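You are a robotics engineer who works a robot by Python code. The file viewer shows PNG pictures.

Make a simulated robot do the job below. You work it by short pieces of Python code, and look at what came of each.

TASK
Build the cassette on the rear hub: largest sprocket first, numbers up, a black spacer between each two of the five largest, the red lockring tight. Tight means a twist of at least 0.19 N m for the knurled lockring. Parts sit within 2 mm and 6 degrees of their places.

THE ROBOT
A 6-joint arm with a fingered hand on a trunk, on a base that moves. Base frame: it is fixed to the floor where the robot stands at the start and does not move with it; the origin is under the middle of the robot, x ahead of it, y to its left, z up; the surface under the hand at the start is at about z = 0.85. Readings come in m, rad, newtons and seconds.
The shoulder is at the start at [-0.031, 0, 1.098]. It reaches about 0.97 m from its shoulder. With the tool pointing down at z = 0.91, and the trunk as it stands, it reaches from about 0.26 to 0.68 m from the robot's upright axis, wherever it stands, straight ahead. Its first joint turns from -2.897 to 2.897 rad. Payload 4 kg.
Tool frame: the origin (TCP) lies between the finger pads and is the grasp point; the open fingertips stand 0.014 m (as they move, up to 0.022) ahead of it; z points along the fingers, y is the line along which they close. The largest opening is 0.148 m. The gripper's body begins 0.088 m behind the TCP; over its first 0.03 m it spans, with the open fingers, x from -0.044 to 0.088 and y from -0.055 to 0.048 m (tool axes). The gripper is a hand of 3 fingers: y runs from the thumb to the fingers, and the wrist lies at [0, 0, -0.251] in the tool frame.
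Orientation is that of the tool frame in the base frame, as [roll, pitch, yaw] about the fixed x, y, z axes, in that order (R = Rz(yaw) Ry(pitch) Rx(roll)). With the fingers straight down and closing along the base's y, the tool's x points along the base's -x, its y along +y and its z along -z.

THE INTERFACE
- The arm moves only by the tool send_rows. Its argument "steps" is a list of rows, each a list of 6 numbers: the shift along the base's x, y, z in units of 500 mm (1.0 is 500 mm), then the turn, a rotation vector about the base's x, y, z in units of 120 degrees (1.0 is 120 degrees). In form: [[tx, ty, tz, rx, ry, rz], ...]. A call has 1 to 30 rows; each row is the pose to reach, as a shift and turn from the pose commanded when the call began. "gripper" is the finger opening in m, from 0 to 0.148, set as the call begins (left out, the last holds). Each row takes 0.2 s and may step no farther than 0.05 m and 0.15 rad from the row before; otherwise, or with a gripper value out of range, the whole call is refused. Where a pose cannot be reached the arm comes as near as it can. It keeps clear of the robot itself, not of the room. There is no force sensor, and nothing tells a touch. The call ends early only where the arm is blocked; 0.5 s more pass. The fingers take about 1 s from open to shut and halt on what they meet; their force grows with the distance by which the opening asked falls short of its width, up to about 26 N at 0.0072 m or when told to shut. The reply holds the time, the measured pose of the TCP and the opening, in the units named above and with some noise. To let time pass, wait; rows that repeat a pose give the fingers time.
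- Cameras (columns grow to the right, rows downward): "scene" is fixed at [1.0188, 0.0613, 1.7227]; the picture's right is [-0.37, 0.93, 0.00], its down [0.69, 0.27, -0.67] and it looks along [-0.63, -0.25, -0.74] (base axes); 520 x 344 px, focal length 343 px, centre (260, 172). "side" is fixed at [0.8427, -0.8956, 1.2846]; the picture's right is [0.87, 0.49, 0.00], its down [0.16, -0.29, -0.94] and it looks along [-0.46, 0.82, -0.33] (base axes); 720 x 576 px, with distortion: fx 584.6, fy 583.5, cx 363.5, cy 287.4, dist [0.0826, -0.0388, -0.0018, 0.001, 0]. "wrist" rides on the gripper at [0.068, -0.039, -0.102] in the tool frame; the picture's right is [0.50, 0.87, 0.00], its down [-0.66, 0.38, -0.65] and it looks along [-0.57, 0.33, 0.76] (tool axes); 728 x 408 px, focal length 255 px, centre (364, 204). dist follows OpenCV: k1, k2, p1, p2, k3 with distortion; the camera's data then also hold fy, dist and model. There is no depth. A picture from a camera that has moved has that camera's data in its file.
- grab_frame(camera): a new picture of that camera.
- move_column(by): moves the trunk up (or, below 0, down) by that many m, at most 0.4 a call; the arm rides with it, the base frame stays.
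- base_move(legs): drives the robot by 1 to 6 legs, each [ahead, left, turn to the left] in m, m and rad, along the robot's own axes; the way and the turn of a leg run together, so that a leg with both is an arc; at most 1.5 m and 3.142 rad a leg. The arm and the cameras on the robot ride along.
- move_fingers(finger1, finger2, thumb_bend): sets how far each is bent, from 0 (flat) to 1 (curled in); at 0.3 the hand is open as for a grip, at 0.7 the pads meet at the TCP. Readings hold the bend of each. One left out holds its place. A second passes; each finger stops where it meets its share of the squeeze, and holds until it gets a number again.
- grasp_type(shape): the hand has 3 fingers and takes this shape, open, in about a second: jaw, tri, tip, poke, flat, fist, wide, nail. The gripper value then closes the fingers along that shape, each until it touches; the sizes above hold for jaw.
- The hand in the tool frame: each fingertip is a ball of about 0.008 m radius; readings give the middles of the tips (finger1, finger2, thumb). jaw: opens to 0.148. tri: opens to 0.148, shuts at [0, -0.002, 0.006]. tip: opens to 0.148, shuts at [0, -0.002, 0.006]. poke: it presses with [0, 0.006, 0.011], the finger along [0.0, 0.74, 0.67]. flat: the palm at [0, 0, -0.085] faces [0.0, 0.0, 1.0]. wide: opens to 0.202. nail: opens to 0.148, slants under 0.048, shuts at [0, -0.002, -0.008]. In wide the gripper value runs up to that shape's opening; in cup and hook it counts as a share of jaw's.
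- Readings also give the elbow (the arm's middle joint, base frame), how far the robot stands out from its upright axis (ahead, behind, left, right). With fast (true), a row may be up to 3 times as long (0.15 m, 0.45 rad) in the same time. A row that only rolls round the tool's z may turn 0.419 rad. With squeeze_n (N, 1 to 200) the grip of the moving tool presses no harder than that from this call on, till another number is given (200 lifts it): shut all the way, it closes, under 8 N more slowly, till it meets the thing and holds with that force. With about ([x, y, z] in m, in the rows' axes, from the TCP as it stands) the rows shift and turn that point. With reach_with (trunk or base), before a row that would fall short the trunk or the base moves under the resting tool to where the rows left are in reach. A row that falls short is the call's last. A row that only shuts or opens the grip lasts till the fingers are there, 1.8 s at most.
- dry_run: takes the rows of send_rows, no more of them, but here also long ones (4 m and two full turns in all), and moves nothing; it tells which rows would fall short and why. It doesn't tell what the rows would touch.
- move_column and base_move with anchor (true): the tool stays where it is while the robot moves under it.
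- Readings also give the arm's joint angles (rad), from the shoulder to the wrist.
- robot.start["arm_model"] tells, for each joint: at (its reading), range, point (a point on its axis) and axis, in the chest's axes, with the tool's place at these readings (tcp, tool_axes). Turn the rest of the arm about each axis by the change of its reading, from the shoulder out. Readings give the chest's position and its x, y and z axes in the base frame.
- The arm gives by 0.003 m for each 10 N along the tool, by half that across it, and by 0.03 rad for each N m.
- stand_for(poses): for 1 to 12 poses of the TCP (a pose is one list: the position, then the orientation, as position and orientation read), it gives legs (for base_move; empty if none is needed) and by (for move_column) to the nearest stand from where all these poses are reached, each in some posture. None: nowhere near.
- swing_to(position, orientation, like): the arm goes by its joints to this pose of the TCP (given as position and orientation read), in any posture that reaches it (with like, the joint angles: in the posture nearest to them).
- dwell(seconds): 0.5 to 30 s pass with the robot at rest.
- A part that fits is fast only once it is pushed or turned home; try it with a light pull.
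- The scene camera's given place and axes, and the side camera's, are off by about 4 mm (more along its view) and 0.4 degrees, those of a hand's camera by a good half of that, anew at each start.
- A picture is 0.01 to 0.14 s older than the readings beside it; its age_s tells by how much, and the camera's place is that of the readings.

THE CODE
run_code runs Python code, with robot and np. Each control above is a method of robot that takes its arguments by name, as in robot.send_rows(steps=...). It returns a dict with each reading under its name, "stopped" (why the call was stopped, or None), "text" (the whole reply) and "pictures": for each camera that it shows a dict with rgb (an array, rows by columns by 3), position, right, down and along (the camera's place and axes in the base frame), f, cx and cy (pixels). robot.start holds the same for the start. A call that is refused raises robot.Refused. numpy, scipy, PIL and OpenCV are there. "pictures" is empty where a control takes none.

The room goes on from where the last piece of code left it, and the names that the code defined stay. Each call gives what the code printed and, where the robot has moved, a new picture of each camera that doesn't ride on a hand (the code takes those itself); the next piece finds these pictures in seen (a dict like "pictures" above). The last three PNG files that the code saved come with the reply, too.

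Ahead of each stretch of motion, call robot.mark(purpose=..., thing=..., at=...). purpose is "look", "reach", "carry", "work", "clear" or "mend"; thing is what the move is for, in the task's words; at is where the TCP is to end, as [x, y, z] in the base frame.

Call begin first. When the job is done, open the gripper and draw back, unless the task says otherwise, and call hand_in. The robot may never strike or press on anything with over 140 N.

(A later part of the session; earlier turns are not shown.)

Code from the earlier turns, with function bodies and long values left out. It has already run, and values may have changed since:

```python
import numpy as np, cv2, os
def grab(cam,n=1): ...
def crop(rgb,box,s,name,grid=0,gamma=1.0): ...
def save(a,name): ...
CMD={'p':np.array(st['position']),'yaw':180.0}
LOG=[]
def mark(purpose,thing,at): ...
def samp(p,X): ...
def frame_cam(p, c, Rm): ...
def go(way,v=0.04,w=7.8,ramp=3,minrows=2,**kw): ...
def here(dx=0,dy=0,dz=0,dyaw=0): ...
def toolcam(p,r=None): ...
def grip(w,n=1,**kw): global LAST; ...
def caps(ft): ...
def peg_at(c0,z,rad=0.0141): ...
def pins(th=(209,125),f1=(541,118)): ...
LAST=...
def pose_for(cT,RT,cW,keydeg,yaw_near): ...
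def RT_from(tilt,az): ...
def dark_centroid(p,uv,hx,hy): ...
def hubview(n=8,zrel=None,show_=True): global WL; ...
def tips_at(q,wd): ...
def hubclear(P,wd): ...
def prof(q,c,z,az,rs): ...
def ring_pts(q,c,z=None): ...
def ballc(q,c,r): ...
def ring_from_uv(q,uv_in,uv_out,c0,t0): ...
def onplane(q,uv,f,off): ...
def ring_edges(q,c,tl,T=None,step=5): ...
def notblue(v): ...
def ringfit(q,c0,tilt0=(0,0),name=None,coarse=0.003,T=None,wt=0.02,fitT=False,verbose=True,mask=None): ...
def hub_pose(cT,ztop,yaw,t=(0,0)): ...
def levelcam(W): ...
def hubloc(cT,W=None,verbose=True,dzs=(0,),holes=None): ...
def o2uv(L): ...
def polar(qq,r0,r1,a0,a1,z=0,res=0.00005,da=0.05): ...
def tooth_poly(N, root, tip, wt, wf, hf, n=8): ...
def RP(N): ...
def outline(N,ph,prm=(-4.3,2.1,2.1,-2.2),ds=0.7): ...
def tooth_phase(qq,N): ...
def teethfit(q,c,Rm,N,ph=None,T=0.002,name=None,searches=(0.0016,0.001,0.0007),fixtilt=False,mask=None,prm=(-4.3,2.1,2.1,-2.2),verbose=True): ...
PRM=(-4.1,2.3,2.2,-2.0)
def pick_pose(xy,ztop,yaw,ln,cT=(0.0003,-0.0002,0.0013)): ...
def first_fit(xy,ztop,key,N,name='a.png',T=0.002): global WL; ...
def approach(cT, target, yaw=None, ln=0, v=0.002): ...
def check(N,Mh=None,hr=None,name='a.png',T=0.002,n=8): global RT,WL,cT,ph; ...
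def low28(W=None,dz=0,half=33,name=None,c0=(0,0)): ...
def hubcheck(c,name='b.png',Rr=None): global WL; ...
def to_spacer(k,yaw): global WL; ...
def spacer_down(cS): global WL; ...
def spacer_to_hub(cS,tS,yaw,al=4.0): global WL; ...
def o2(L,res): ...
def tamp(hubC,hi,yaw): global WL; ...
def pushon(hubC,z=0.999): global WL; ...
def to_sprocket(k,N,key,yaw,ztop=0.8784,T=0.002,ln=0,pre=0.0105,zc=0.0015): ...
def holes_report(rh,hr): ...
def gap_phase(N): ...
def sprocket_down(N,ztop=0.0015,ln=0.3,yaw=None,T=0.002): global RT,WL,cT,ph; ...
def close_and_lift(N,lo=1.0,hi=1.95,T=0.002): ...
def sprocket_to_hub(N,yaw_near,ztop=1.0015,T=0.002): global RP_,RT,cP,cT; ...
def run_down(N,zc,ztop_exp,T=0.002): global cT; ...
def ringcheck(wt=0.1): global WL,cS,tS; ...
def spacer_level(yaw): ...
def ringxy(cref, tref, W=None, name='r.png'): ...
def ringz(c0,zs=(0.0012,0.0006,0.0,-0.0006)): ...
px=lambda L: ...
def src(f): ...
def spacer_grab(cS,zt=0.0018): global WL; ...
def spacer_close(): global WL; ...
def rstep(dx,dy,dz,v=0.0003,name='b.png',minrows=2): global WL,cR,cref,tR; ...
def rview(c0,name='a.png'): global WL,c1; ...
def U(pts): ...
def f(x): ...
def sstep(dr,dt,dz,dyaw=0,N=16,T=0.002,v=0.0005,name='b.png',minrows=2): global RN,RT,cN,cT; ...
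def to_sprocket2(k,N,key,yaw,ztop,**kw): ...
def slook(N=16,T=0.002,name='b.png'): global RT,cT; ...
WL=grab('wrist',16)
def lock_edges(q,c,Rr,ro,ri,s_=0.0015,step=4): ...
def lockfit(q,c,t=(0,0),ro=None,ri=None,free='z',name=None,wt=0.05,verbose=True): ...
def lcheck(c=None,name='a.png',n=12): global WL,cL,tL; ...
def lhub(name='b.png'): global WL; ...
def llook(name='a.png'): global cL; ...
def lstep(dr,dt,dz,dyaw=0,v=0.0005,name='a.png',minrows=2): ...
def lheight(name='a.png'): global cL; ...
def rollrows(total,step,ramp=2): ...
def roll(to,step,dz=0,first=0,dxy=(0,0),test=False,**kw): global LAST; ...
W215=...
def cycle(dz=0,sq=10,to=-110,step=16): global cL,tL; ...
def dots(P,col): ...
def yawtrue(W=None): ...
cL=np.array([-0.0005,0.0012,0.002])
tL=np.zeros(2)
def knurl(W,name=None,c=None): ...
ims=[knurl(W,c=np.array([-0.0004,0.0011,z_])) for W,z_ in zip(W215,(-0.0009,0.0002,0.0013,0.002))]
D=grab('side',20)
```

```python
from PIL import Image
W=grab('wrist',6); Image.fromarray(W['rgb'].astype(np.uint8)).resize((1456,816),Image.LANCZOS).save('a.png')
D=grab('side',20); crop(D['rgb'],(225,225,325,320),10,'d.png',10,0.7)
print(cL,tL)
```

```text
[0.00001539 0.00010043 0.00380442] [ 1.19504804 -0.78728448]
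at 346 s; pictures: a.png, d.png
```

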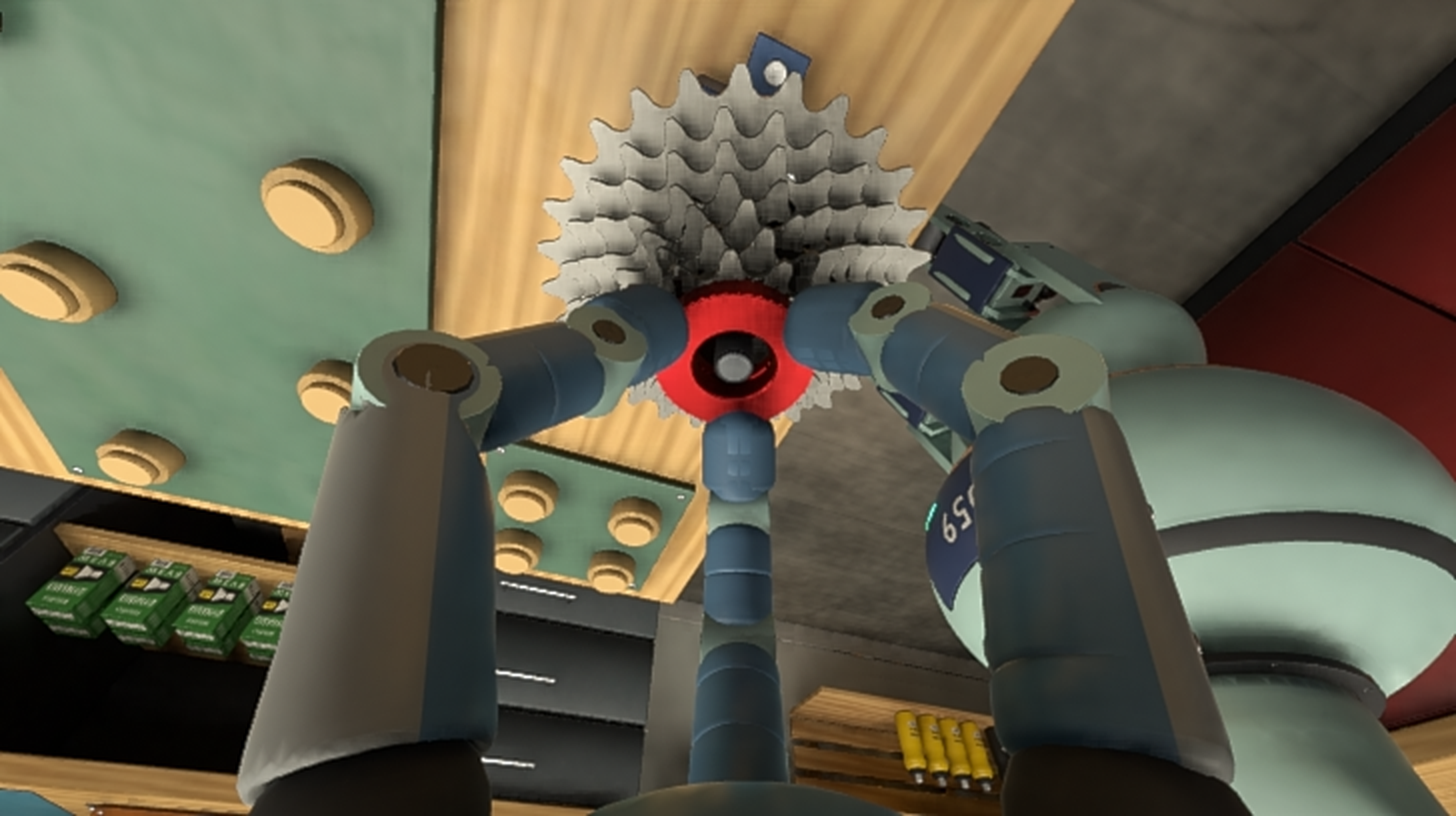

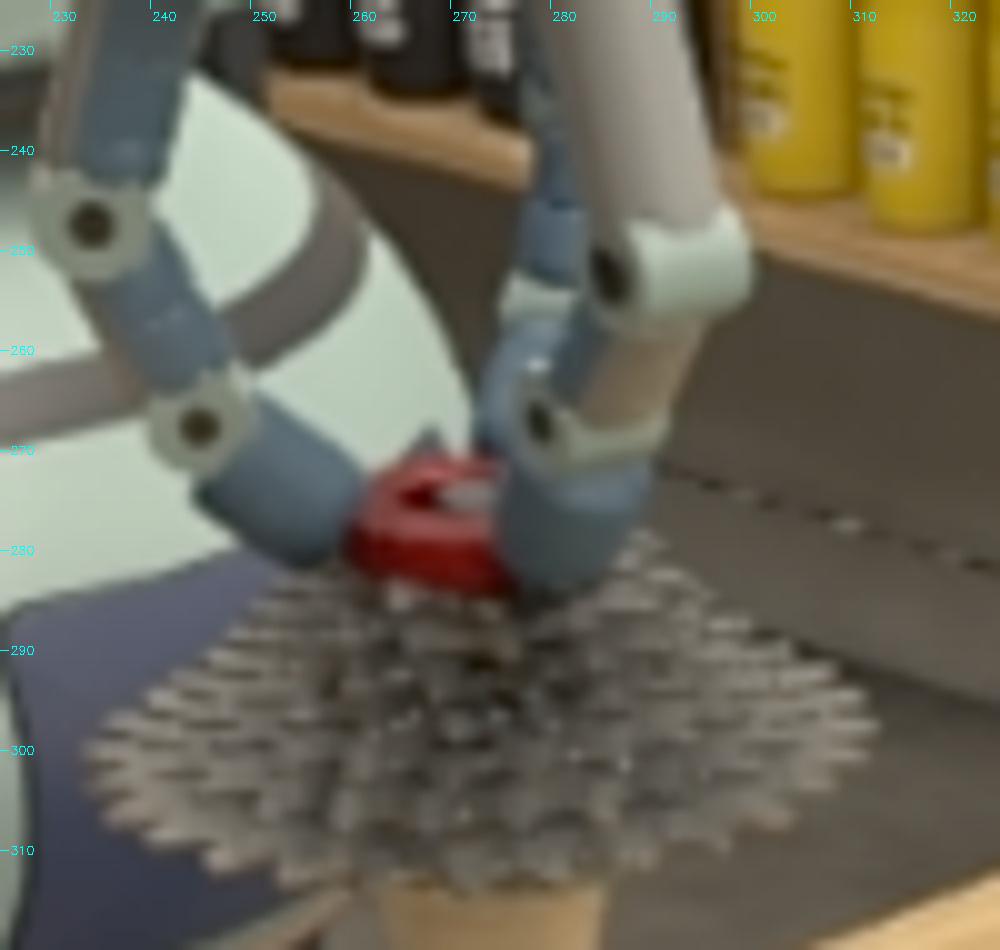

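```python
def yawavg(n=12):
    ys=[];ps=[];js=[]
    for i in range(n):
        r=robot.grab_frame(camera='scene')
        if 'orientation' not in r: print(r.keys()); return
        ys.append(r['orientation']); ps.append(r['position']); js.append(r['joint angles'])
    ys=np.array(ys);ps=np.array(ps);js=np.array(js)
    yw=np.unwrap(ys[:,2]); lag=(yw.mean()-np.radians(CMD['yaw'])+np.pi)%(2*np.pi)-np.pi
    print('yaw lag',round(lag,4),'+-',round(yw.std()/np.sqrt(n),4),'pos-cmd mm',np.round((ps.mean(0)-CMD['p'])*1000,2),'q',np.round(js.mean(0),4),'t',r['t'])
    return lag
yawavg()
mark('work','red lockring',[0.3152,-0.2285,1.007])
r=roll(215,22,dz=0.0008,first=1,gripper=0.052,squeeze_n=10)
cL=np.array([-0.0005,0.0012,0.002]); tL=np.zeros(2); h0=lheight('a.png'); W215.append(WL)
yawavg()
D=grab('side',20); crop(D['rgb'],(235,245,315,315),12,'d.png',10,0.7)
```

```text
dict_keys(['stopped', 'text', 'taken', 'pictures'])
18 every row is in reach
{'t': 350.9, 'position': [0.3176, -0.2296, 1.0081], 'orientation': [3.14, -0.002, -2.527], 'width': 0.0525, 'bend': [0.56, 0.56, 0.56], 'fingertips': [[0.0308, 0.0171, 0.006], [-0.0291, 0.0175, 0.0057], [-0.0006, -0.0335, 0.0055]], 'stopped': None} q [ 0.62  0.23  0.    2.12  0.09  0.71 -2.87] base [-0.0027, 0.0023, -0.004] chest [-0.044, 0.0009, 1.1547]
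lock [0.18 0.97 2.61] tilt [ 0.56 -0.51] radii 20.43 10.78 n 83 90 err 0.099
   world tilt [0.27 0.6 ] top z nominal 1.0038
hand lower by 0.87 ring top 1.0039 ring z in tool 1.68 side 0.05 axle 4.39 0.05 28T 0.14 77
dict_keys(['stopped', 'text', 'taken', 'pictures'])
at 351 s; pictures: scene, side, a.png, d.png
```

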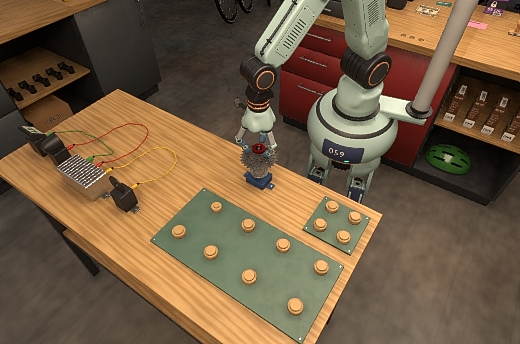

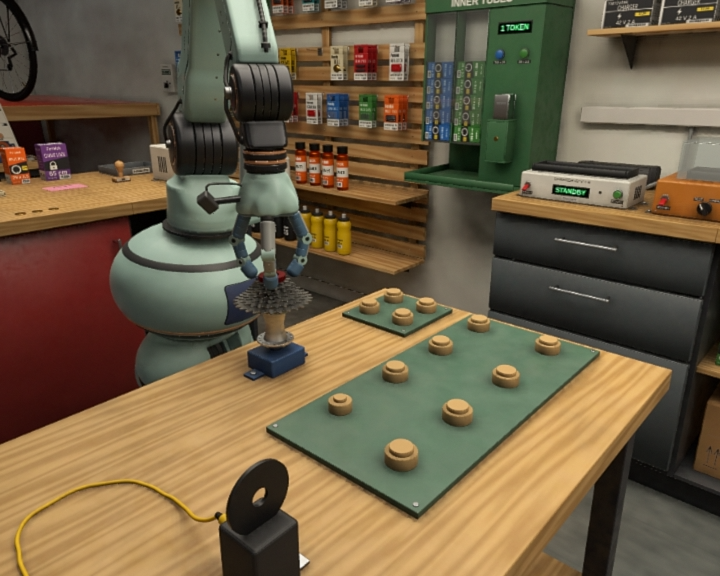

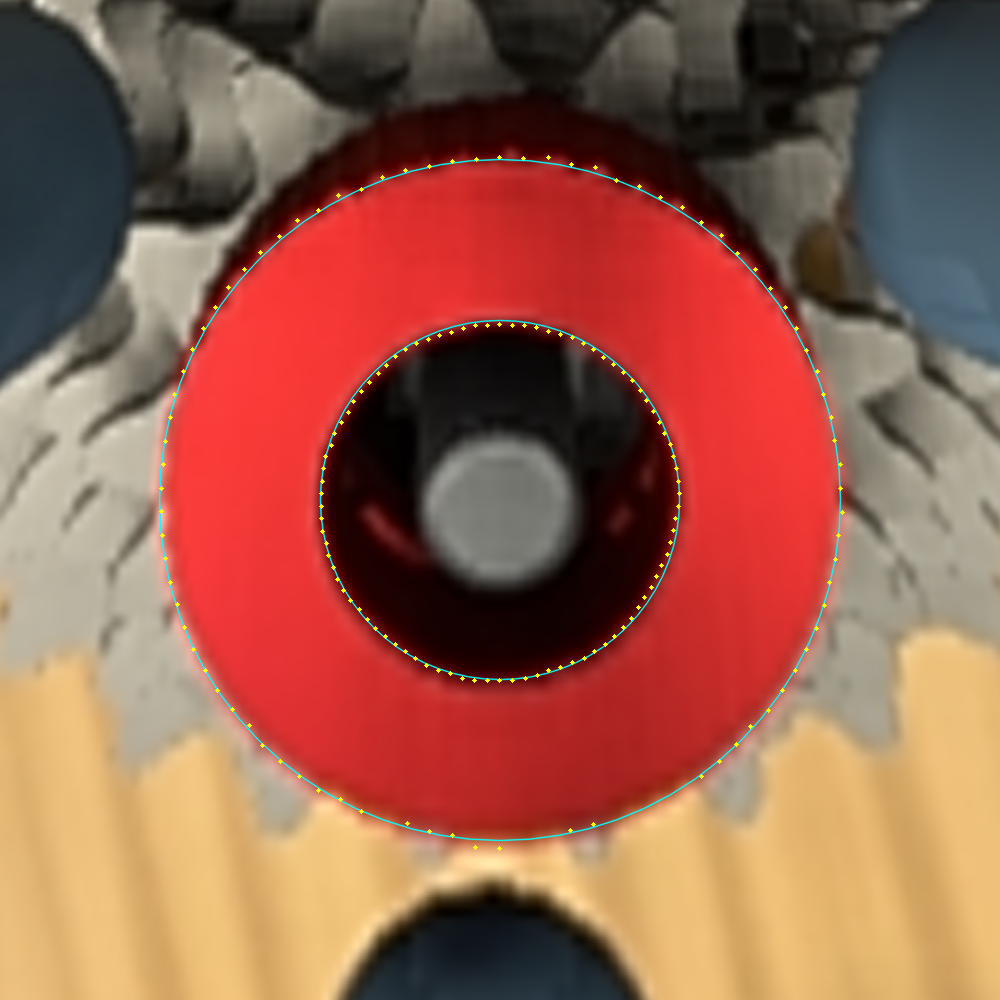

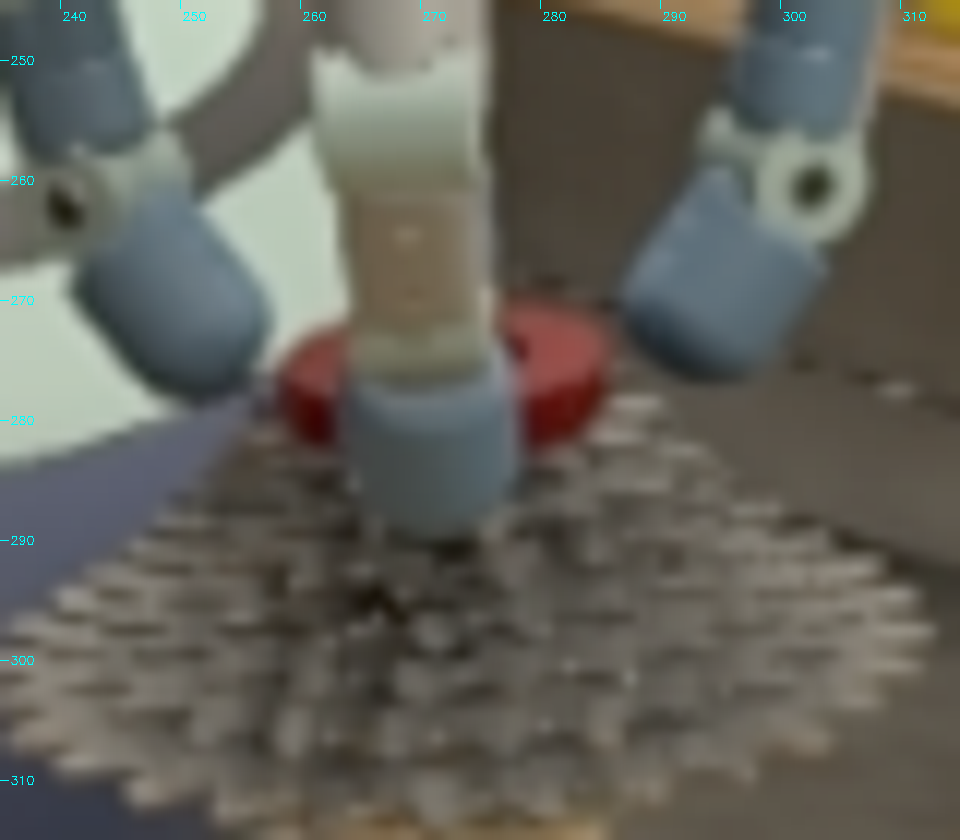

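```python
for c,r in LOG[-32:]:
    ft=np.array(r['fingertips']); 
    print(r['t'],np.round(c,4).tolist(),'z',r['position'][2],'dz',round((r['position'][2]-c[2])*1000,1),'lag',round((r['orientation'][2]-np.radians(c[3])+np.pi)%(2*np.pi)-np.pi,4),'w',r['width'],'r',np.round(np.hypot(ft[:,0],ft[:,1])*1000,1),'tz',np.round(ft[:,2]*1000,1),r['bend'],'q7',r['joint angles'][-1])
print(LAST['text'])
```

```text
276.8 [0.3152, -0.2286, 1.0058, 88.1865, -0.2294, -0.6093] z 1.0059 dz 0.1 lag 0.0049 w 0.0497 r [31.2 31.6 32.2] tz [6.3 5.8 5. ] [0.57, 0.57, 0.56] q7 -0.653
277.7 [0.3152, -0.2286, 1.0038, 88.1865, -0.2294, -0.6093] z 1.0042 dz 0.4 lag 0.0049 w 0.0497 r [31.2 31.6 32.2] tz [6.3 5.8 5. ] [0.57, 0.57, 0.56] q7 -0.653
278.4 [0.3151, -0.2285, 1.0028, 88.1865, -0.2294, -0.6093] z 1.0032 dz 0.4 lag 0.0029 w 0.0497 r [31.2 31.6 32.2] tz [6.3 5.8 5. ] [0.57, 0.57, 0.56] q7 -0.654
279.6 [0.3151, -0.2285, 1.0018, 88.1865, -0.2294, -0.6093] z 1.0029 dz 1.1 lag 0.0039 w 0.039 r [21.2 20.8 22. ] tz [3.1 3.9 2.8] [0.64, 0.64, 0.6] q7 -0.665
280.8 [0.3152, -0.2283, 1.018, 88.1865, 0.0, 0.0] z 1.018 dz 0.0 lag 0.0029 w 0.063 r [38.3 38.4 38.6] tz [6.  6.1 5.3] [0.53, 0.53, 0.53] q7 -0.656
284.1 [0.4787, -0.3047, 0.8974, 165.0, 0.0, 0.0] z 0.8975 dz 0.0 lag 0.0012 w 0.063 r [39.1 38.8 38.6] tz [6.2 5.4 5.3] [0.53, 0.53, 0.53] q7 -1.911
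285.0 [0.4791, -0.3053, 0.8912, 165.0, 0.0, -0.0] z 0.892 dz 0.8 lag -0.0008 w 0.063 r [39.1 38.8 38.6] tz [6.2 5.4 5.3] [0.53, 0.53, 0.53] q7 -1.911
285.5 [0.4791, -0.3053, 0.8903, 165.0, 0.0, 0.0] z 0.8904 dz 0.1 lag -0.0008 w 0.063 r [39.1 38.8 38.6] tz [6.2 5.4 5.3] [0.53, 0.53, 0.53] q7 -1.911
286.5 [0.4791, -0.3053, 0.8903, 165.0, 0.0, 0.0] z 0.8903 dz 0.0 lag -0.0008 w 0.0397 r [25.4 25.2 26.4] tz [4.8 5.1 4.8] [0.61, 0.61, 0.59] q7 -1.911
288.0 [0.4791, -0.3053, 0.8933, 165.0, 0.0, 0.0] z 0.8938 dz 0.5 lag -0.0008 w 0.0387 r [24.6 24.6 23.9] tz [4.3 5.2 4.9] [0.62, 0.62, 0.6] q7 -1.911
291.3 [0.3151, -0.2277, 1.0124, 215.0, 0.0, 0.0] z 1.0129 dz 0.5 lag -0.0023 w 0.0387 r [24.6 24.6 24.1] tz [4.3 5.2 4.5] [0.62, 0.62, 0.6] q7 -2.857
291.9 [0.3153, -0.2286, 1.0114, 215.0, 0.0, 0.0] z 1.0122 dz 0.8 lag -0.0023 w 0.0387 r [24.6 24.6 24.1] tz [4.3 5.2 4.5] [0.62, 0.62, 0.6] q7 -2.859
292.9 [0.3154, -0.2287, 1.0084, 215.0, 0.0, 0.0] z 1.0092 dz 0.8 lag -0.0023 w 0.0388 r [24.6 24.6 24.1] tz [4.3 5.2 4.5] [0.62, 0.62, 0.6] q7 -2.859
293.4 [0.3151, -0.2291, 1.0084, 215.0, 0.0, 0.0] z 1.0092 dz 0.8 lag -0.0023 w 0.039 r [24.6 24.8 24.1] tz [4.3 5.  4.5] [0.62, 0.61, 0.6] q7 -2.862
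296.9 [0.3152, -0.2285, 1.008, 95.0, 0.0, 0.0] z 1.0091 dz 1.1 lag 0.0019 w 0.039 r [24.6 24.2 24.1] tz [4.3 5.  4.5] [0.62, 0.62, 0.6] q7 -0.768
301.6 [0.3152, -0.2285, 1.0073, -74.5192, 0.0, 0.0] z 1.0086 dz 1.3 lag 0.0046 w 0.0392 r [24.4 24.2 24.1] tz [3.9 5.  4.5] [0.62, 0.62, 0.6] q7 2.178
302.9 [0.3152, -0.2285, 1.0072, -110.0, 0.0, 0.0] z 1.0073 dz 0.1 lag -0.0021 w 0.0383 r [21.8 21.9 22.3] tz [4.  4.3 4.1] [0.63, 0.63, 0.6] q7 2.796
307.5 [0.3152, -0.2285, 1.0083, 215.0, 0.0, 0.0] z 1.0074 dz -0.9 lag 0.0017 w 0.0513 r [34.1 35.  34.1] tz [6.  5.3 5.8] [0.56, 0.56, 0.56] q7 -2.871
307.9 [0.3152, -0.2285, 1.0093, 215.0, 0.0, 0.0] z 1.0095 dz 0.2 lag -0.0003 w 0.0513 r [34.1 35.  34.1] tz [6.  5.3 5.8] [0.56, 0.56, 0.56] q7 -2.866
308.9 [0.3152, -0.2285, 1.0093, 215.0, 0.0, 0.0] z 1.01 dz 0.7 lag -0.0003 w 0.0328 r [23.  24.2 21.3] tz [4.7 5.4 4.9] [0.62, 0.62, 0.61] q7 -2.866
313.7 [0.3152, -0.2285, 1.0093, -110.0, 0.0, 0.0] z 1.0098 dz 0.5 lag -0.0061 w 0.0312 r [21.6 21.6 21.3] tz [5.1 4.3 4.9] [0.63, 0.63, 0.62] q7 2.8
318.3 [0.3152, -0.2285, 1.0088, 215.0, 0.0, 0.0] z 1.0084 dz -0.4 lag 0.0017 w 0.054 r [34.5 34.5 33.7] tz [6.1 4.7 5.7] [0.56, 0.56, 0.55] q7 -2.875
319.1 [0.3152, -0.2285, 1.0088, 215.0, 0.0, 0.0] z 1.0089 dz 0.1 lag -0.0023 w 0.0355 r [25.5 26.7 22.1] tz [5.5 5.5 4.7] [0.6, 0.6, 0.61] q7 -2.871
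324.1 [0.3152, -0.2285, 1.0088, -110.0, 0.0, 0.0] z 1.0083 dz -0.5 lag -0.0021 w 0.0327 r [22.7 22.4 22.1] tz [4.8 5.1 4.7] [0.63, 0.63, 0.61] q7 2.803
328.8 [0.3152, -0.2285, 1.0085, 215.0, 0.0, 0.0] z 1.0073 dz -1.2 lag 0.0037 w 0.0503 r [34.3 34.4 34.1] tz [6.  5.8 5.6] [0.56, 0.56, 0.57] q7 -2.871
329.7 [0.3152, -0.2285, 1.0085, 215.0, 0.0, 0.0] z 1.0092 dz 0.7 lag 0.0007 w 0.0331 r [26.6 28.  23.7] tz [6.7 6.1 5.9] [0.6, 0.59, 0.62] q7 -2.869
334.8 [0.3152, -0.2285, 1.0085, -110.0, 0.0, 0.0] z 1.0091 dz 0.6 lag -0.0011 w 0.0305 r [22.1 22.5 20.3] tz [4.3 5.3 6.1] [0.63, 0.63, 0.62] q7 2.817
339.3 [0.3152, -0.2285, 1.0085, 215.0, 0.0, 0.0] z 1.0085 dz -0.0 lag -0.0013 w 0.0528 r [34.5 33.3 34.2] tz [5.3 5.4 5.7] [0.56, 0.56, 0.56] q7 -2.871
339.9 [0.3152, -0.2285, 1.007, 215.0, 0.0, 0.0] z 1.0068 dz -0.2 lag -0.0033 w 0.0528 r [34.5 33.3 34.2] tz [5.3 5.4 5.7] [0.56, 0.56, 0.56] q7 -2.868
340.8 [0.3152, -0.2285, 1.007, 215.0, 0.0, 0.0] z 1.0083 dz 1.3 lag -0.0033 w 0.0351 r [21.6 22.8 23.7] tz [5.2 3.6 5.1] [0.63, 0.63, 0.61] q7 -2.868
346.2 [0.3152, -0.2285, 1.007, -110.0, 0.0, 0.0] z 1.0098 dz 2.8 lag 0.0049 w 0.0323 r [21.6 21.8 22.3] tz [5.2 4.4 4.8] [0.63, 0.63, 0.61] q7 2.805
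350.9 [0.3152, -0.2285, 1.0078, 215.0, 0.0, 0.0] z 1.0081 dz 0.3 lag 0.0037 w 0.0525 r [35.2 34.  33.5] tz [6.  5.7 5.5] [0.56, 0.56, 0.56] q7 -2.871
t: 350.9
position: [0.3176, -0.2296, 1.0081]
orientation: [3.14, -0.002, -2.527]
width: 0.0525
shape: jaw
bend: [0.56, 0.56, 0.56]
fingertips: [[0.0308, 0.0171, 0.006], [-0.0291, 0.0175, 0.0057], [-0.0006, -0.0335, 0.0055]]
joint angles: [0.621, 0.229, 0.0, 2.124, 0.089, 0.71, -2.871]
elbow: [0.121, -0.0686, 1.493]
joints allow a turn about the tool's z of: [5.76, 0.0]
trunk travel left (down, up): [-0.3, 0.017]
robot x, y, heading: [-0.0027, 0.0023, -0.004]
stands out: [0.378, 0.26, 0.357, 0.329]
chest position: [-0.044, 0.0009, 1.1547]
chest axes: [[0.995, 0.0, -0.1001], [0.0, 1.0, 0.0], [0.1001, 0.0, 0.995]]
at 351 s; pictures: none, as the robot has not moved
```

```python
import cv2
def overlay(Wp,tips,name,c):
    q=toolcam(Wp)
    S=6; box=(290,110,450,260)
    im=Image.fromarray(np.clip(255*(Wp['rgb']/255.)**0.7,0,255).astype(np.uint8)).crop(box).resize(((box[2]-box[0])*S,(box[3]-box[1])*S),Image.LANCZOS)
    im=np.ascontiguousarray(np.array(im))
    def pj(X):
        d=np.asarray(X)-q['position']; z=d@q['along']
        return np.stack([q['cx']+q['f']*(d@q['right'])/z,q['cy']+q['f']*(d@q['down'])/z],-1)
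    def dots(X,col):
        for u in pj(X): cv2.circle(im,(int((u[0]-box[0]+.5)*S),int((u[1]-box[1]+.5)*S)),1,col,-1)
    a=np.linspace(0,2*np.pi,90)
    for t in tips:
        t=np.array(t); v=t-q['position']; v/=np.linalg.norm(v); e1=np.cross(v,[0,0,1]); e1/=np.linalg.norm(e1); e2=np.cross(v,e1)
        dots(t+0.008*(np.cos(a)[:,None]*e1+np.sin(a)[:,None]*e2),(255,255,0))
    dots(np.array(c)+0.0205*np.stack([np.cos(a),np.sin(a),0*a],-1),(0,255,255))
    Image.fromarray(im).save(name)
print(toolcam(W).keys())
overlay(W,[[0.0184, 0.0114, 0.0052], [-0.0185, 0.0115, 0.0044], [0.0001, -0.0223, 0.0048]],'a.png',[0,0.0001,0.0038])
overlay(WL,LAST['fingertips'],'b.png',cL)
```

```text
dict_keys(['position', 'f', 'cx', 'cy', 'right', 'down', 'along', 'rgb'])
at 351 s; pictures: a.png, b.png
```

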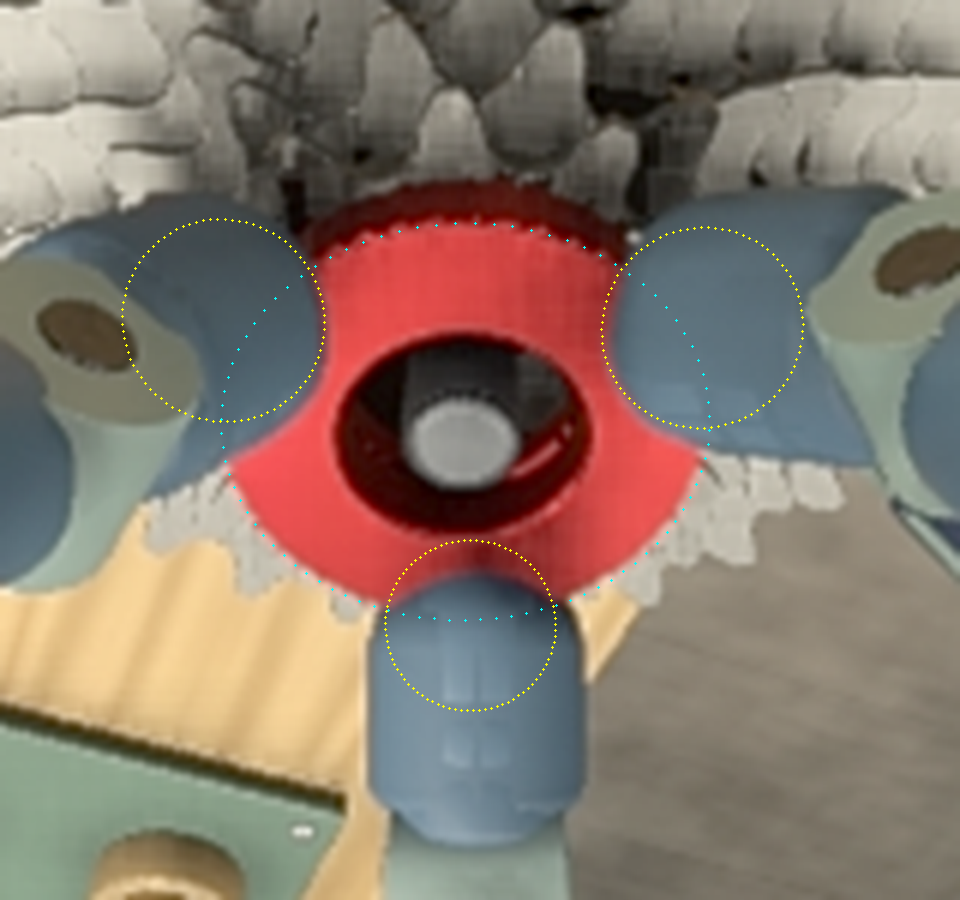

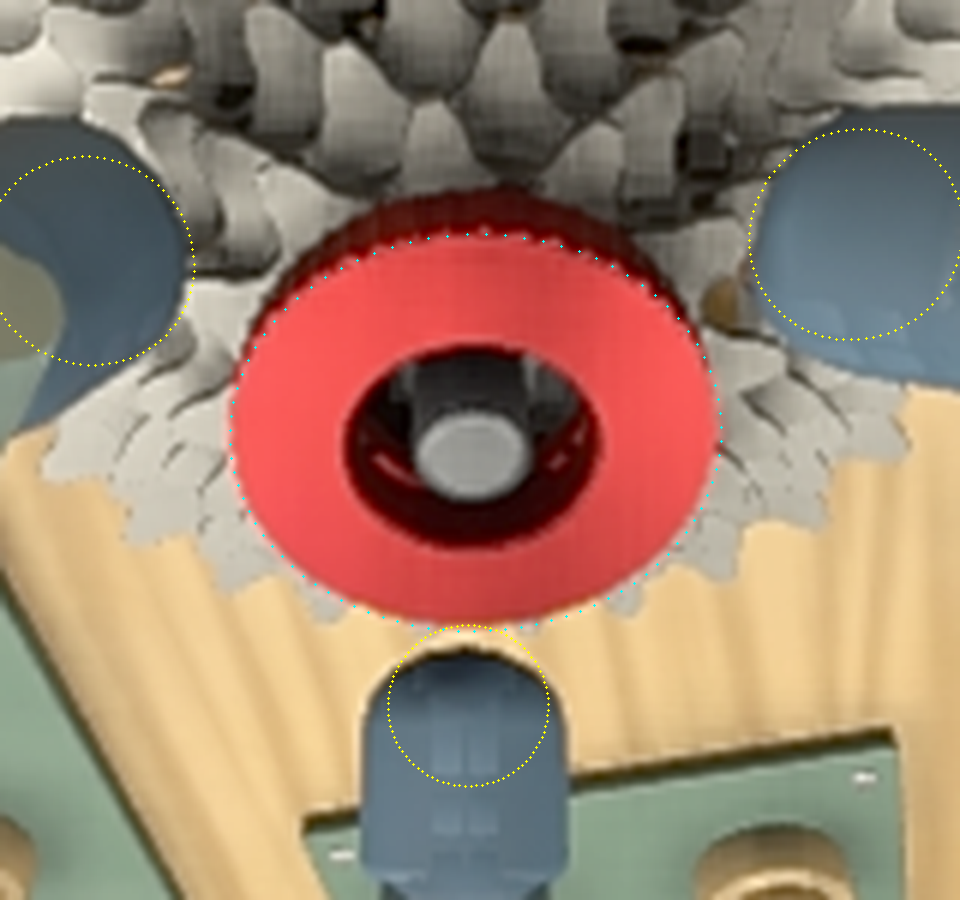

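```python
prev=None
for c,r in LOG[:-30]:
    ft=np.array(r['fingertips']); key=(r['shape'],round(r['width'],3))
    if key!=prev:
        print(r['t'],r['shape'],np.round(c[:4],3).tolist(),'w',r['width'],'r',np.round(np.hypot(ft[:,0],ft[:,1])*1000,1),'tz',np.round(ft[:,2]*1000,1))
    prev=key
```

```text
Traceback (most recent call last):
  File "code244", line 5, in <module>
    print(r['t'],r['shape'],np.round(c[:4],3).tolist(),'w',r['width'],'r',np.round(np.hypot(ft[:,0],ft[:,1])*1000,1),'tz',np.round(ft[:,2]*1000,1))
                                     ~^^^^
KeyError: slice(None, 4, None)
at 351 s; pictures: none, as the robot has not moved
```

```python
prev=None
for c,r in LOG[:-30]:
    if 'fingertips' not in r: continue
    ft=np.array(r['fingertips']); key=(r['shape'],round(r['width'],3))
    if key!=prev:
        print(r['t'],r['shape'],np.round(r['position'],3).tolist(),'w',r['width'],'r',np.round(np.hypot(ft[:,0],ft[:,1])*1000,1),'tz',np.round(ft[:,2]*1000,1))
    prev=key
```

```text
4.8 jaw [0.654, -0.12, 0.925] w 0.1349 r [76.  76.1 76. ] tz [5.4 6.9 6.1]
8.4 jaw [0.652, -0.122, 0.877] w 0.0918 r [52.1 51.9 60.3] tz [5.2 4.  5.6]
9.7 jaw [0.652, -0.122, 0.878] w 0.1201 r [68.1 68.1 68.6] tz [6.1 5.2 5.9]
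12.6 jaw [0.642, -0.128, 0.902] w 0.1254 r [72.  71.9 71.9] tz [5.4 5.8 6.5]
15.0 jaw [0.646, -0.126, 0.887] w 0.1127 r [64.4 63.8 63.2] tz [5.4 5.9 7.1]
15.7 jaw [0.644, -0.126, 0.889] w 0.1057 r [56.2 57.  62.1] tz [7.2 6.5 7.3]
16.8 jaw [0.645, -0.124, 0.885] w 0.1213 r [69.5 69.2 67.6] tz [5.4 6.5 5.6]
19.3 jaw [0.65, -0.128, 0.885] w 0.1226 r [69.5 70.3 69.7] tz [5.4 6.  5.8]
19.9 jaw [0.65, -0.127, 0.884] w 0.1223 r [69.5 69.5 69.7] tz [5.4 6.1 5.8]
20.6 jaw [0.65, -0.128, 0.883] w 0.1149 r [66.  65.5 64.7] tz [5.5 5.4 6.2]
21.9 jaw [0.649, -0.129, 0.892] w 0.1059 r [59.2 58.4 62.4] tz [7.2 6.  5.9]
22.8 jaw [0.65, -0.133, 0.907] w 0.1136 r [66.2 66.2 65.7] tz [6.  5.6 5.7]
24.1 jaw [0.658, -0.146, 0.9] w 0.0984 r [54.9 56.9 58.9] tz [5.9 6.2 5.8]
25.4 jaw [0.658, -0.148, 0.885] w 0.099 r [58.7 58.  58.9] tz [5.8 6.3 5.8]
26.9 jaw [0.654, -0.134, 0.887] w 0.1007 r [57.5 59.  59.4] tz [6.1 5.9 6.3]
28.6 jaw [0.65, -0.12, 0.881] w 0.1285 r [72.  72.5 71.9] tz [6.  6.3 5.9]
31.0 jaw [0.65, -0.118, 0.879] w 0.1097 r [62.1 62.1 65.3] tz [6.1 5.8 6.4]
32.1 jaw [0.652, -0.121, 0.885] w 0.1125 r [63.5 65.4 65.3] tz [5.8 6.1 6.4]
32.9 jaw [0.651, -0.12, 0.885] w 0.1236 r [68.7 70.5 68.5] tz [5.6 5.9 6. ]
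33.7 jaw [0.651, -0.121, 0.882] w 0.1235 r [68.7 69.3 70.1] tz [5.6 6.4 6.1]
35.2 jaw [0.652, -0.121, 0.883] w 0.1115 r [61.6 61.7 64.7] tz [6.2 5.8 5.7]
36.3 jaw [0.654, -0.12, 0.886] w 0.1063 r [60.8 60.1 58.5] tz [6.3 5.4 7.2]
38.8 jaw [0.653, -0.121, 0.885] w 0.1214 r [69.6 70.5 69.8] tz [5.7 5.7 5.8]
39.9 jaw [0.652, -0.121, 0.881] w 0.1218 r [69.6 70.5 69.8] tz [5.7 5.7 5.8]
40.8 jaw [0.652, -0.12, 0.881] w 0.1122 r [62.3 63.4 65.8] tz [5.6 6.4 6.2]
41.9 jaw [0.652, -0.119, 0.883] w 0.1103 r [62.3 63.4 65.2] tz [5.6 6.4 6.4]
48.2 jaw [0.652, -0.121, 0.883] w 0.1229 r [69.7 68.8 68.9] tz [5.5 5.9 5.6]
50.0 jaw [0.654, -0.12, 0.88] w 0.113 r [63.9 63.5 64.7] tz [6.2 6.4 6.1]
51.1 jaw [0.653, -0.119, 0.883] w 0.1139 r [64.6 63.9 65.9] tz [6.2 6.  6.1]
54.4 jaw [0.653, -0.121, 0.884] w 0.1208 r [68.3 68.2 68.7] tz [6.8 6.4 5.9]
56.0 jaw [0.654, -0.118, 0.88] w 0.1134 r [63.1 63.1 64.7] tz [5.6 6.  7.9]
57.1 jaw [0.652, -0.121, 0.883] w 0.1097 r [62.9 63.1 63.1] tz [5.8 6.  6.5]
78.0 jaw [0.317, -0.228, 0.968] w 0.1237 r [69.4 69.4 69.8] tz [5.6 6.3 6.6]
81.9 jaw [0.346, 0.025, 0.903] w 0.0522 r [33.7 33.7 35.1] tz [5.1 5.9 6. ]
84.1 jaw [0.345, 0.026, 0.881] w 0.0377 r [22.8 24.1 24.6] tz [4.1 3.8 4.8]
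85.7 jaw [0.345, 0.025, 0.881] w 0.0486 r [31.5 32.8 32.2] tz [5.9 5.7 6.4]
86.6 jaw [0.345, 0.025, 0.881] w 0.0414 r [26.  25.7 27. ] tz [4.8 5.4 4.8]
96.1 jaw [0.317, -0.229, 1.007] w 0.0396 r [25.9 26.  27.1] tz [4.8 4.7 5.9]
99.0 jaw [0.318, -0.23, 0.998] w 0.0375 r [25.4 24.2 27.1] tz [6.8 5.  5.9]
100.2 jaw [0.318, -0.23, 0.997] w 0.0519 r [34.5 33.3 34.3] tz [6.  5.7 5.7]
103.3 jaw [0.318, -0.228, 1.016] w 0.0199 r [18.9 17.4 17.9] tz [5.8 6.2 6.2]
106.9 jaw [0.317, -0.23, 0.998] w 0.0341 r [25.6 24.9 25. ] tz [6.5 6.  6.2]
110.0 jaw [0.599, -0.364, 0.886] w 0.1042 r [62.  61.1 62.1] tz [6.1 6.1 5.5]
111.9 jaw [0.598, -0.368, 0.88] w 0.0977 r [54.5 56.6 57.3] tz [6.8 5.8 5.4]
113.2 jaw [0.598, -0.366, 0.883] w 0.094 r [54.6 55.3 55.4] tz [5.8 6.6 5.8]
124.6 jaw [0.318, -0.229, 0.983] w 0.1065 r [61.1 61.6 61.8] tz [6.4 5.5 5.8]
128.4 jaw [0.425, 0.009, 0.886] w 0.0546 r [34.2 35.3 35.1] tz [6.2 6.4 6.2]
131.1 jaw [0.425, 0.009, 0.881] w 0.0397 r [27.2 27.1 25.9] tz [4.9 5.3 5.6]
132.4 jaw [0.425, 0.008, 0.883] w 0.038 r [27.  27.6 26.1] tz [6.6 6.  5.9]
133.2 jaw [0.425, 0.008, 0.883] w 0.0389 r [26.7 27.1 26.2] tz [6.1 4.9 6.7]
137.6 jaw [0.317, -0.226, 1.002] w 0.0385 r [26.7 27.8 26.2] tz [6.1 5.4 6.7]
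140.5 jaw [0.318, -0.226, 0.999] w 0.0389 r [26.6 26.6 26.2] tz [6.7 4.5 6.7]
141.6 jaw [0.317, -0.226, 0.999] w 0.0378 r [26.6 25.3 25. ] tz [6.7 5.2 6. ]
142.8 jaw [0.317, -0.226, 0.999] w 0.0537 r [35.1 34.7 34.7] tz [6.3 5.8 5.3]
147.3 jaw [0.316, -0.228, 1.008] w 0.0207 r [18.6 17.3 17.9] tz [6.  5.2 5.9]
149.2 jaw [0.318, -0.23, 1.0] w 0.0336 r [25.6 25.1 25. ] tz [6.5 6.  5.5]
152.8 jaw [0.681, 0.015, 0.886] w 0.0945 r [56.1 55.6 54.3] tz [5.8 5.6 5.9]
155.5 jaw [0.682, 0.015, 0.88] w 0.0834 r [49.9 49.6 49.9] tz [5.8 6.8 5.6]
156.8 jaw [0.682, 0.015, 0.883] w 0.0815 r [48.4 48.1 49.1] tz [6.2 5.3 6.1]
163.5 jaw [0.317, -0.228, 1.004] w 0.0814 r [48.4 48.8 49.1] tz [6.2 5.8 6.1]
165.5 jaw [0.318, -0.228, 1.001] w 0.0817 r [48.4 48.8 49.1] tz [6.2 5.8 6.1]
169.0 jaw [0.317, -0.228, 0.986] w 0.0961 r [56.9 56.3 57. ] tz [5.9 6.1 6.1]
173.0 jaw [0.362, 0.098, 0.888] w 0.0519 r [34.5 34.5 35.2] tz [6.4 5.6 5.8]
175.0 jaw [0.362, 0.099, 0.881] w 0.0391 r [26.1 25.9 25.9] tz [5.3 4.5 5.8]
176.0 jaw [0.363, 0.099, 0.885] w 0.0382 r [28.  25.9 25.9] tz [6.4 4.5 5.8]
184.5 jaw [0.316, -0.227, 0.998] w 0.0536 r [35.1 34.6 34.7] tz [5.7 5.9 6. ]
188.4 jaw [0.318, -0.23, 1.008] w 0.0196 r [18.7 17.3 18. ] tz [6.8 6.1 6.3]
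191.7 jaw [0.53, -0.07, 0.887] w 0.0837 r [49.7 49.3 50.5] tz [6.4 6.5 5.3]
194.5 jaw [0.53, -0.07, 0.879] w 0.0713 r [45.  45.3 42.1] tz [5.9 6.7 5.2]
196.0 jaw [0.529, -0.069, 0.883] w 0.0698 r [43.2 44.1 41.4] tz [5.3 4.6 5.3]
199.6 jaw [0.316, -0.228, 1.003] w 0.0694 r [43.2 44.1 41.4] tz [5.3 4.6 5.3]
200.3 jaw [0.315, -0.228, 1.001] w 0.07 r [44.3 44.1 41.4] tz [5.7 4.6 5.3]
206.5 jaw [0.313, -0.228, 0.992] w 0.0845 r [51.2 50.2 49.7] tz [6.6 6.  5.8]
210.6 jaw [0.44, 0.08, 0.888] w 0.0542 r [34.9 35.4 35.1] tz [5.3 6.4 5.8]
214.0 jaw [0.44, 0.084, 0.882] w 0.0374 r [28.1 27.8 25.7] tz [4.2 5.9 5.9]
219.1 jaw [0.316, -0.227, 1.003] w 0.0376 r [27.7 27.5 25.7] tz [6.8 6.3 5.9]
222.2 jaw [0.313, -0.227, 1.003] w 0.0375 r [27.7 27.5 24.5] tz [6.8 6.3 5.4]
225.3 jaw [0.316, -0.226, 1.001] w 0.0378 r [27.2 27.5 26.1] tz [4.9 6.3 6. ]
229.5 jaw [0.317, -0.229, 0.996] w 0.0543 r [34.9 35.5 35.3] tz [5.6 6.4 6. ]
230.4 jaw [0.315, -0.229, 1.004] w 0.0546 r [34.9 35.5 35.3] tz [5.6 6.4 6. ]
232.9 jaw [0.315, -0.229, 0.998] w 0.0325 r [25.1 23.7 24.1] tz [5.6 6.3 5.3]
236.0 jaw [0.624, -0.248, 0.886] w 0.0754 r [45.9 45.8 45.2] tz [5.5 5.5 6.3]
238.6 jaw [0.625, -0.249, 0.881] w 0.0638 r [37.3 40.3 40.8] tz [5.8 5.4 5.9]
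239.9 jaw [0.625, -0.247, 0.885] w 0.0632 r [37.1 40.5 39.2] tz [4.1 6.4 5.2]
249.3 jaw [0.318, -0.225, 0.995] w 0.0765 r [46.  46.8 45.7] tz [6.3 5.8 4.6]
254.9 jaw [0.555, 0.048, 0.884] w 0.0573 r [36.  35.8 35.3] tz [5.8 4.3 5.6]
256.2 jaw [0.555, 0.048, 0.887] w 0.056 r [34.6 35.5 34.2] tz [4.8 5.  4.6]
264.0 jaw [0.316, -0.228, 0.999] w 0.0545 r [33.9 32.3 31.7] tz [5.  5.6 4.1]
264.9 jaw [0.316, -0.228, 1.0] w 0.0687 r [42.2 42.1 42.2] tz [6.2 6.3 5.5]
270.7 jaw [0.505, -0.188, 0.886] w 0.0491 r [32.8 32.4 32.2] tz [5.5 6.4 5. ]
275.9 jaw [0.318, -0.228, 1.009] w 0.0497 r [31.2 31.6 32.2] tz [6.3 5.8 5. ]
at 351 s; pictures: none, as the robot has not moved
```

```python
def state(r):
    ft=np.array(r['fingertips'])
    print('  dz',round((r['position'][2]-CMD['p'][2])*1000,1),'lag',round((r['orientation'][2]-np.radians(CMD['yaw'])+np.pi)%(2*np.pi)-np.pi,4),'w',r['width'],'r',np.round(np.hypot(ft[:,0],ft[:,1])*1000,1),'tz',np.round(ft[:,2]*1000,1))
mark('work','red lockring',[0.3152,-0.2285,1.007])
WO=WL
r=go([here(dz=-0.0008)],gripper=0.028,squeeze_n=200,minrows=4); state(r)
lheight('a.png'); WG=[WL]
overlay(WL,r['fingertips'],'b.png',cL)
D=grab('side',20); crop(D['rgb'],(235,245,315,315),12,'d.png',10,0.7)
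```

```text
cmd [0.3152, -0.2285, 1.007, 215.0, 0.0, 0.0]
{'t': 352.4, 'position': [0.3174, -0.2277, 1.0112], 'orientation': [-3.139, 0.0, -2.528], 'width': 0.0339, 'bend': [0.63, 0.63, 0.62], 'fingertips': [[0.0181, 0.0111, 0.004], [-0.02, 0.0102, 0.0043], [0.0005, -0.0195, 0.003]], 'stopped': None} q [ 0.62  0.22  0.    2.13  0.09  0.71 -2.87] base [-0.0027, 0.0023, -0.004] chest [-0.0445, 0.0013, 1.1547]
  dz 4.2 lag 0.0027 w 0.0339 r [21.2 22.5 19.5] tz [4.  4.3 3. ]
lock [-0.7   0.53  5.72] tilt [ 0.45 -0.12] radii 20.43 10.78 n 43 78 err 0.11
   world tilt [0.18 0.45] top z nominal 0.9999
hand lower by -2.14 ring top 1.00402 ring z in tool 3.78 side 0.07 axle 4.25 0.06 28T 0.25 77
at 352 s; pictures: scene, side, a.png, b.png, d.png
```

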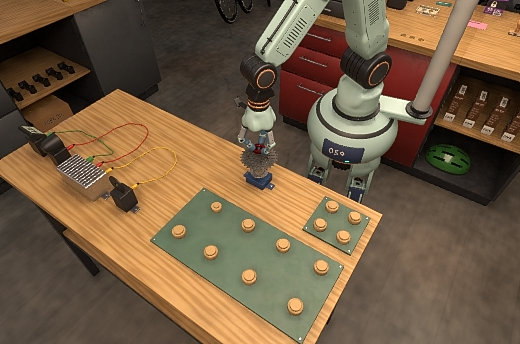

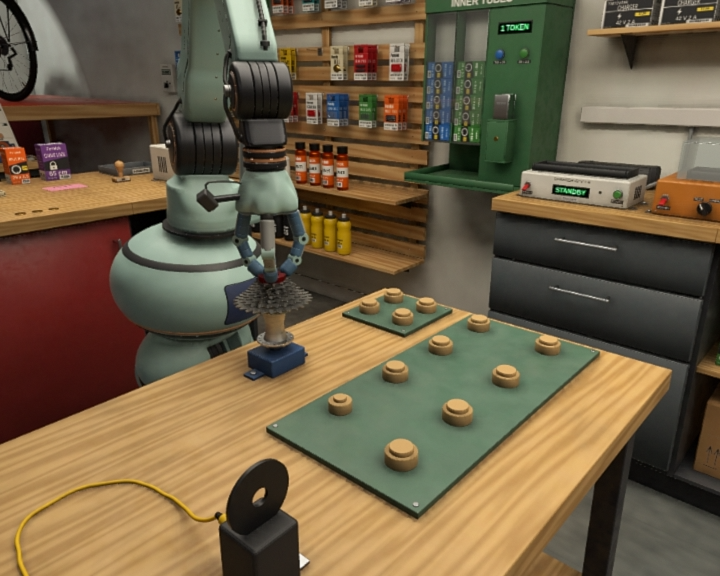

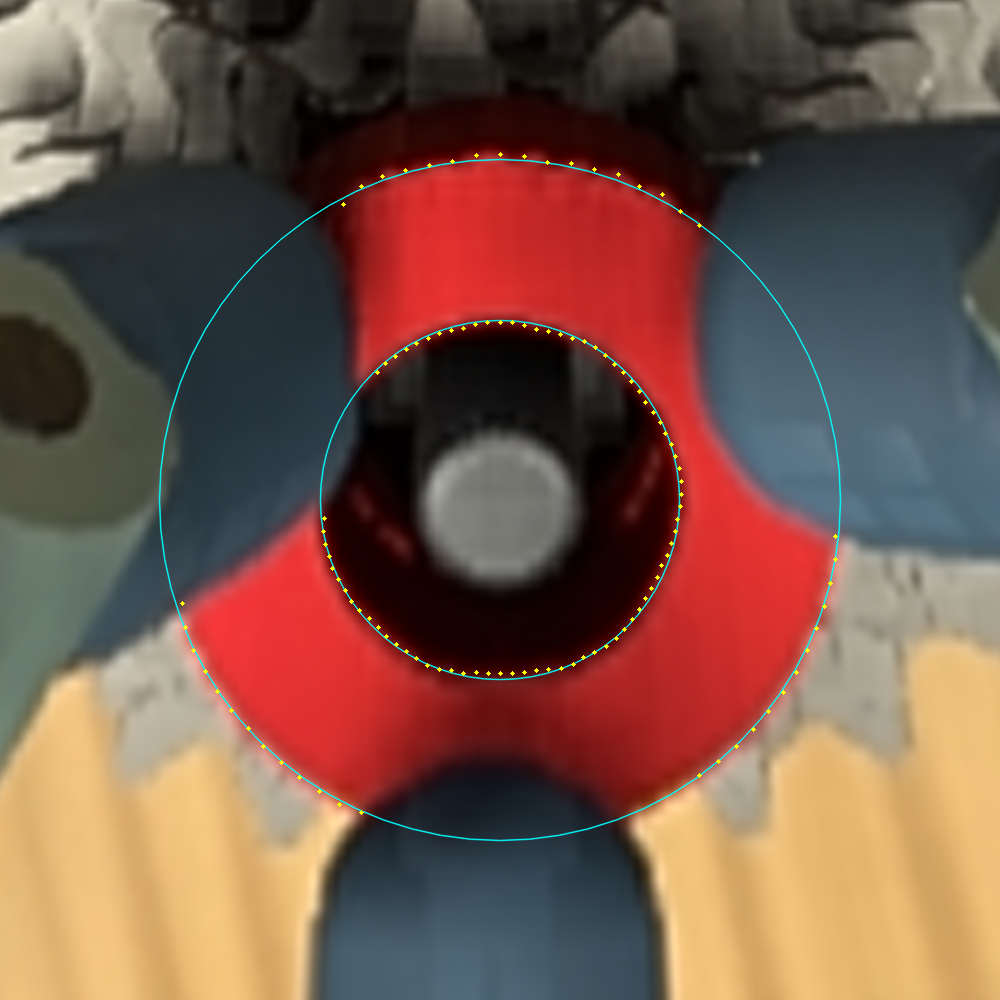

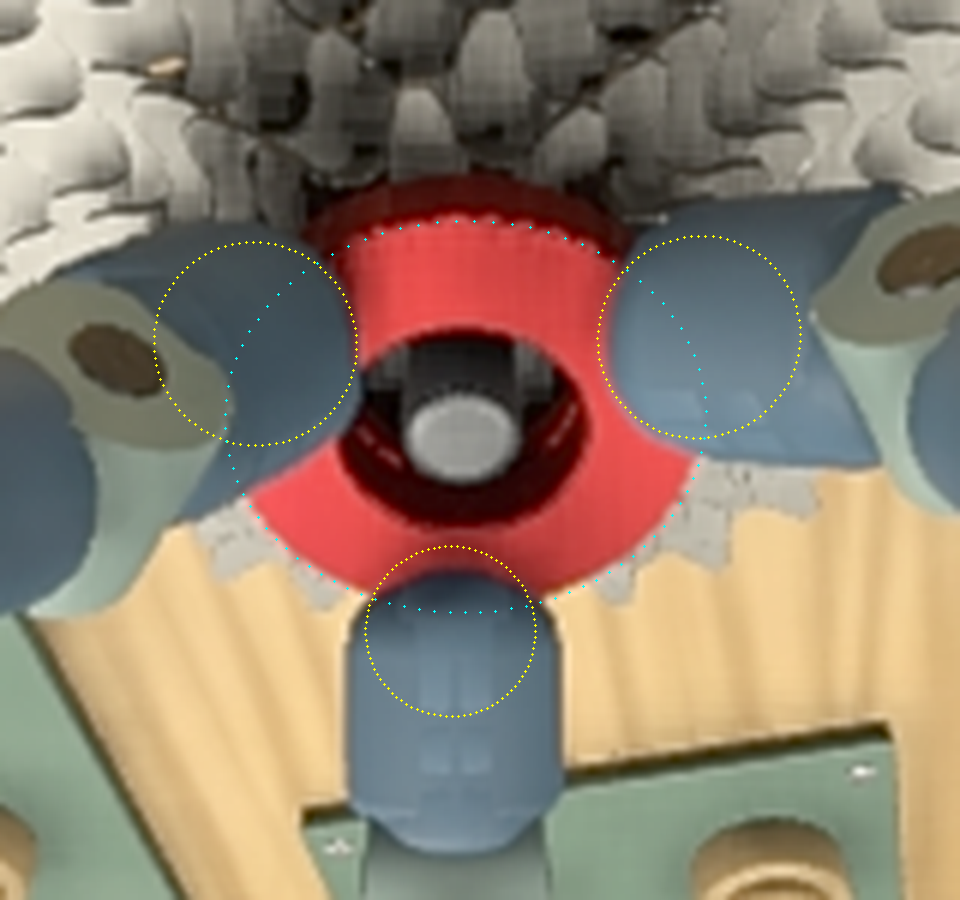

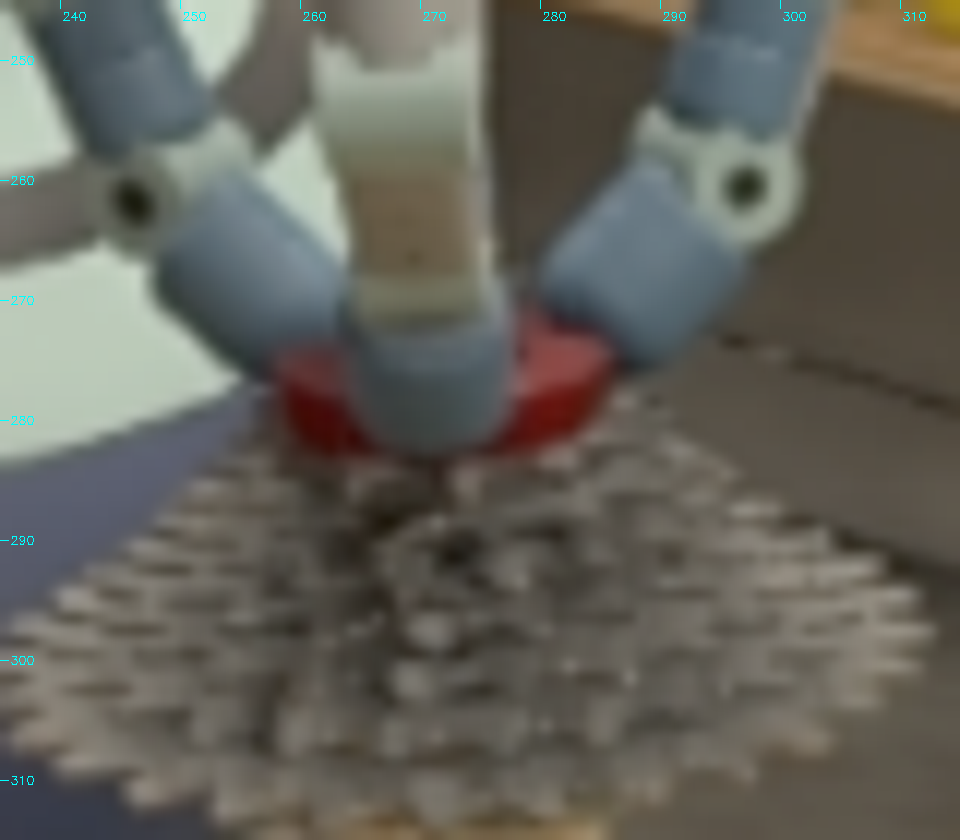

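```python
mark('work','red lockring',[0.3152,-0.2285,1.0035])
r=roll(125,12,dz=-0.0035); state(r)
lheight('a.png'); WG.append(WL)
overlay(WL,r['fingertips'],'b.png',cL)
D=grab('side',20); crop(D['rgb'],(235,245,315,315),12,'d.png',10,0.7)
```

```text
10 every row is in reach
{'t': 354.8, 'position': [0.3178, -0.2273, 1.011], 'orientation': [-3.141, 0.007, 2.182], 'width': 0.0337, 'bend': [0.63, 0.63, 0.62], 'fingertips': [[0.0181, 0.0111, 0.004], [-0.0188, 0.0102, 0.0042], [0.0005, -0.0195, 0.003]], 'stopped': None} q [ 0.62  0.22  0.    2.13  0.08  0.71 -1.29] base [-0.0027, 0.0023, -0.004] chest [-0.0466, 0.0015, 1.1556]
  dz 7.5 lag 0.0003 w 0.0337 r [21.2 21.4 19.5] tz [4.  4.2 3. ]
lock [-0.78  0.74  6.07] tilt [1.66 1.06] radii 20.43 10.78 n 41 76 err 0.093
   world tilt [ 0.11 -1.65] top z nominal 0.9961
hand lower by -4.52 ring top 1.00348 ring z in tool 3.19 side -0.26 axle 4.02 0.09 28T 0.25 75
at 355 s; pictures: scene, side, a.png, b.png, d.png
```

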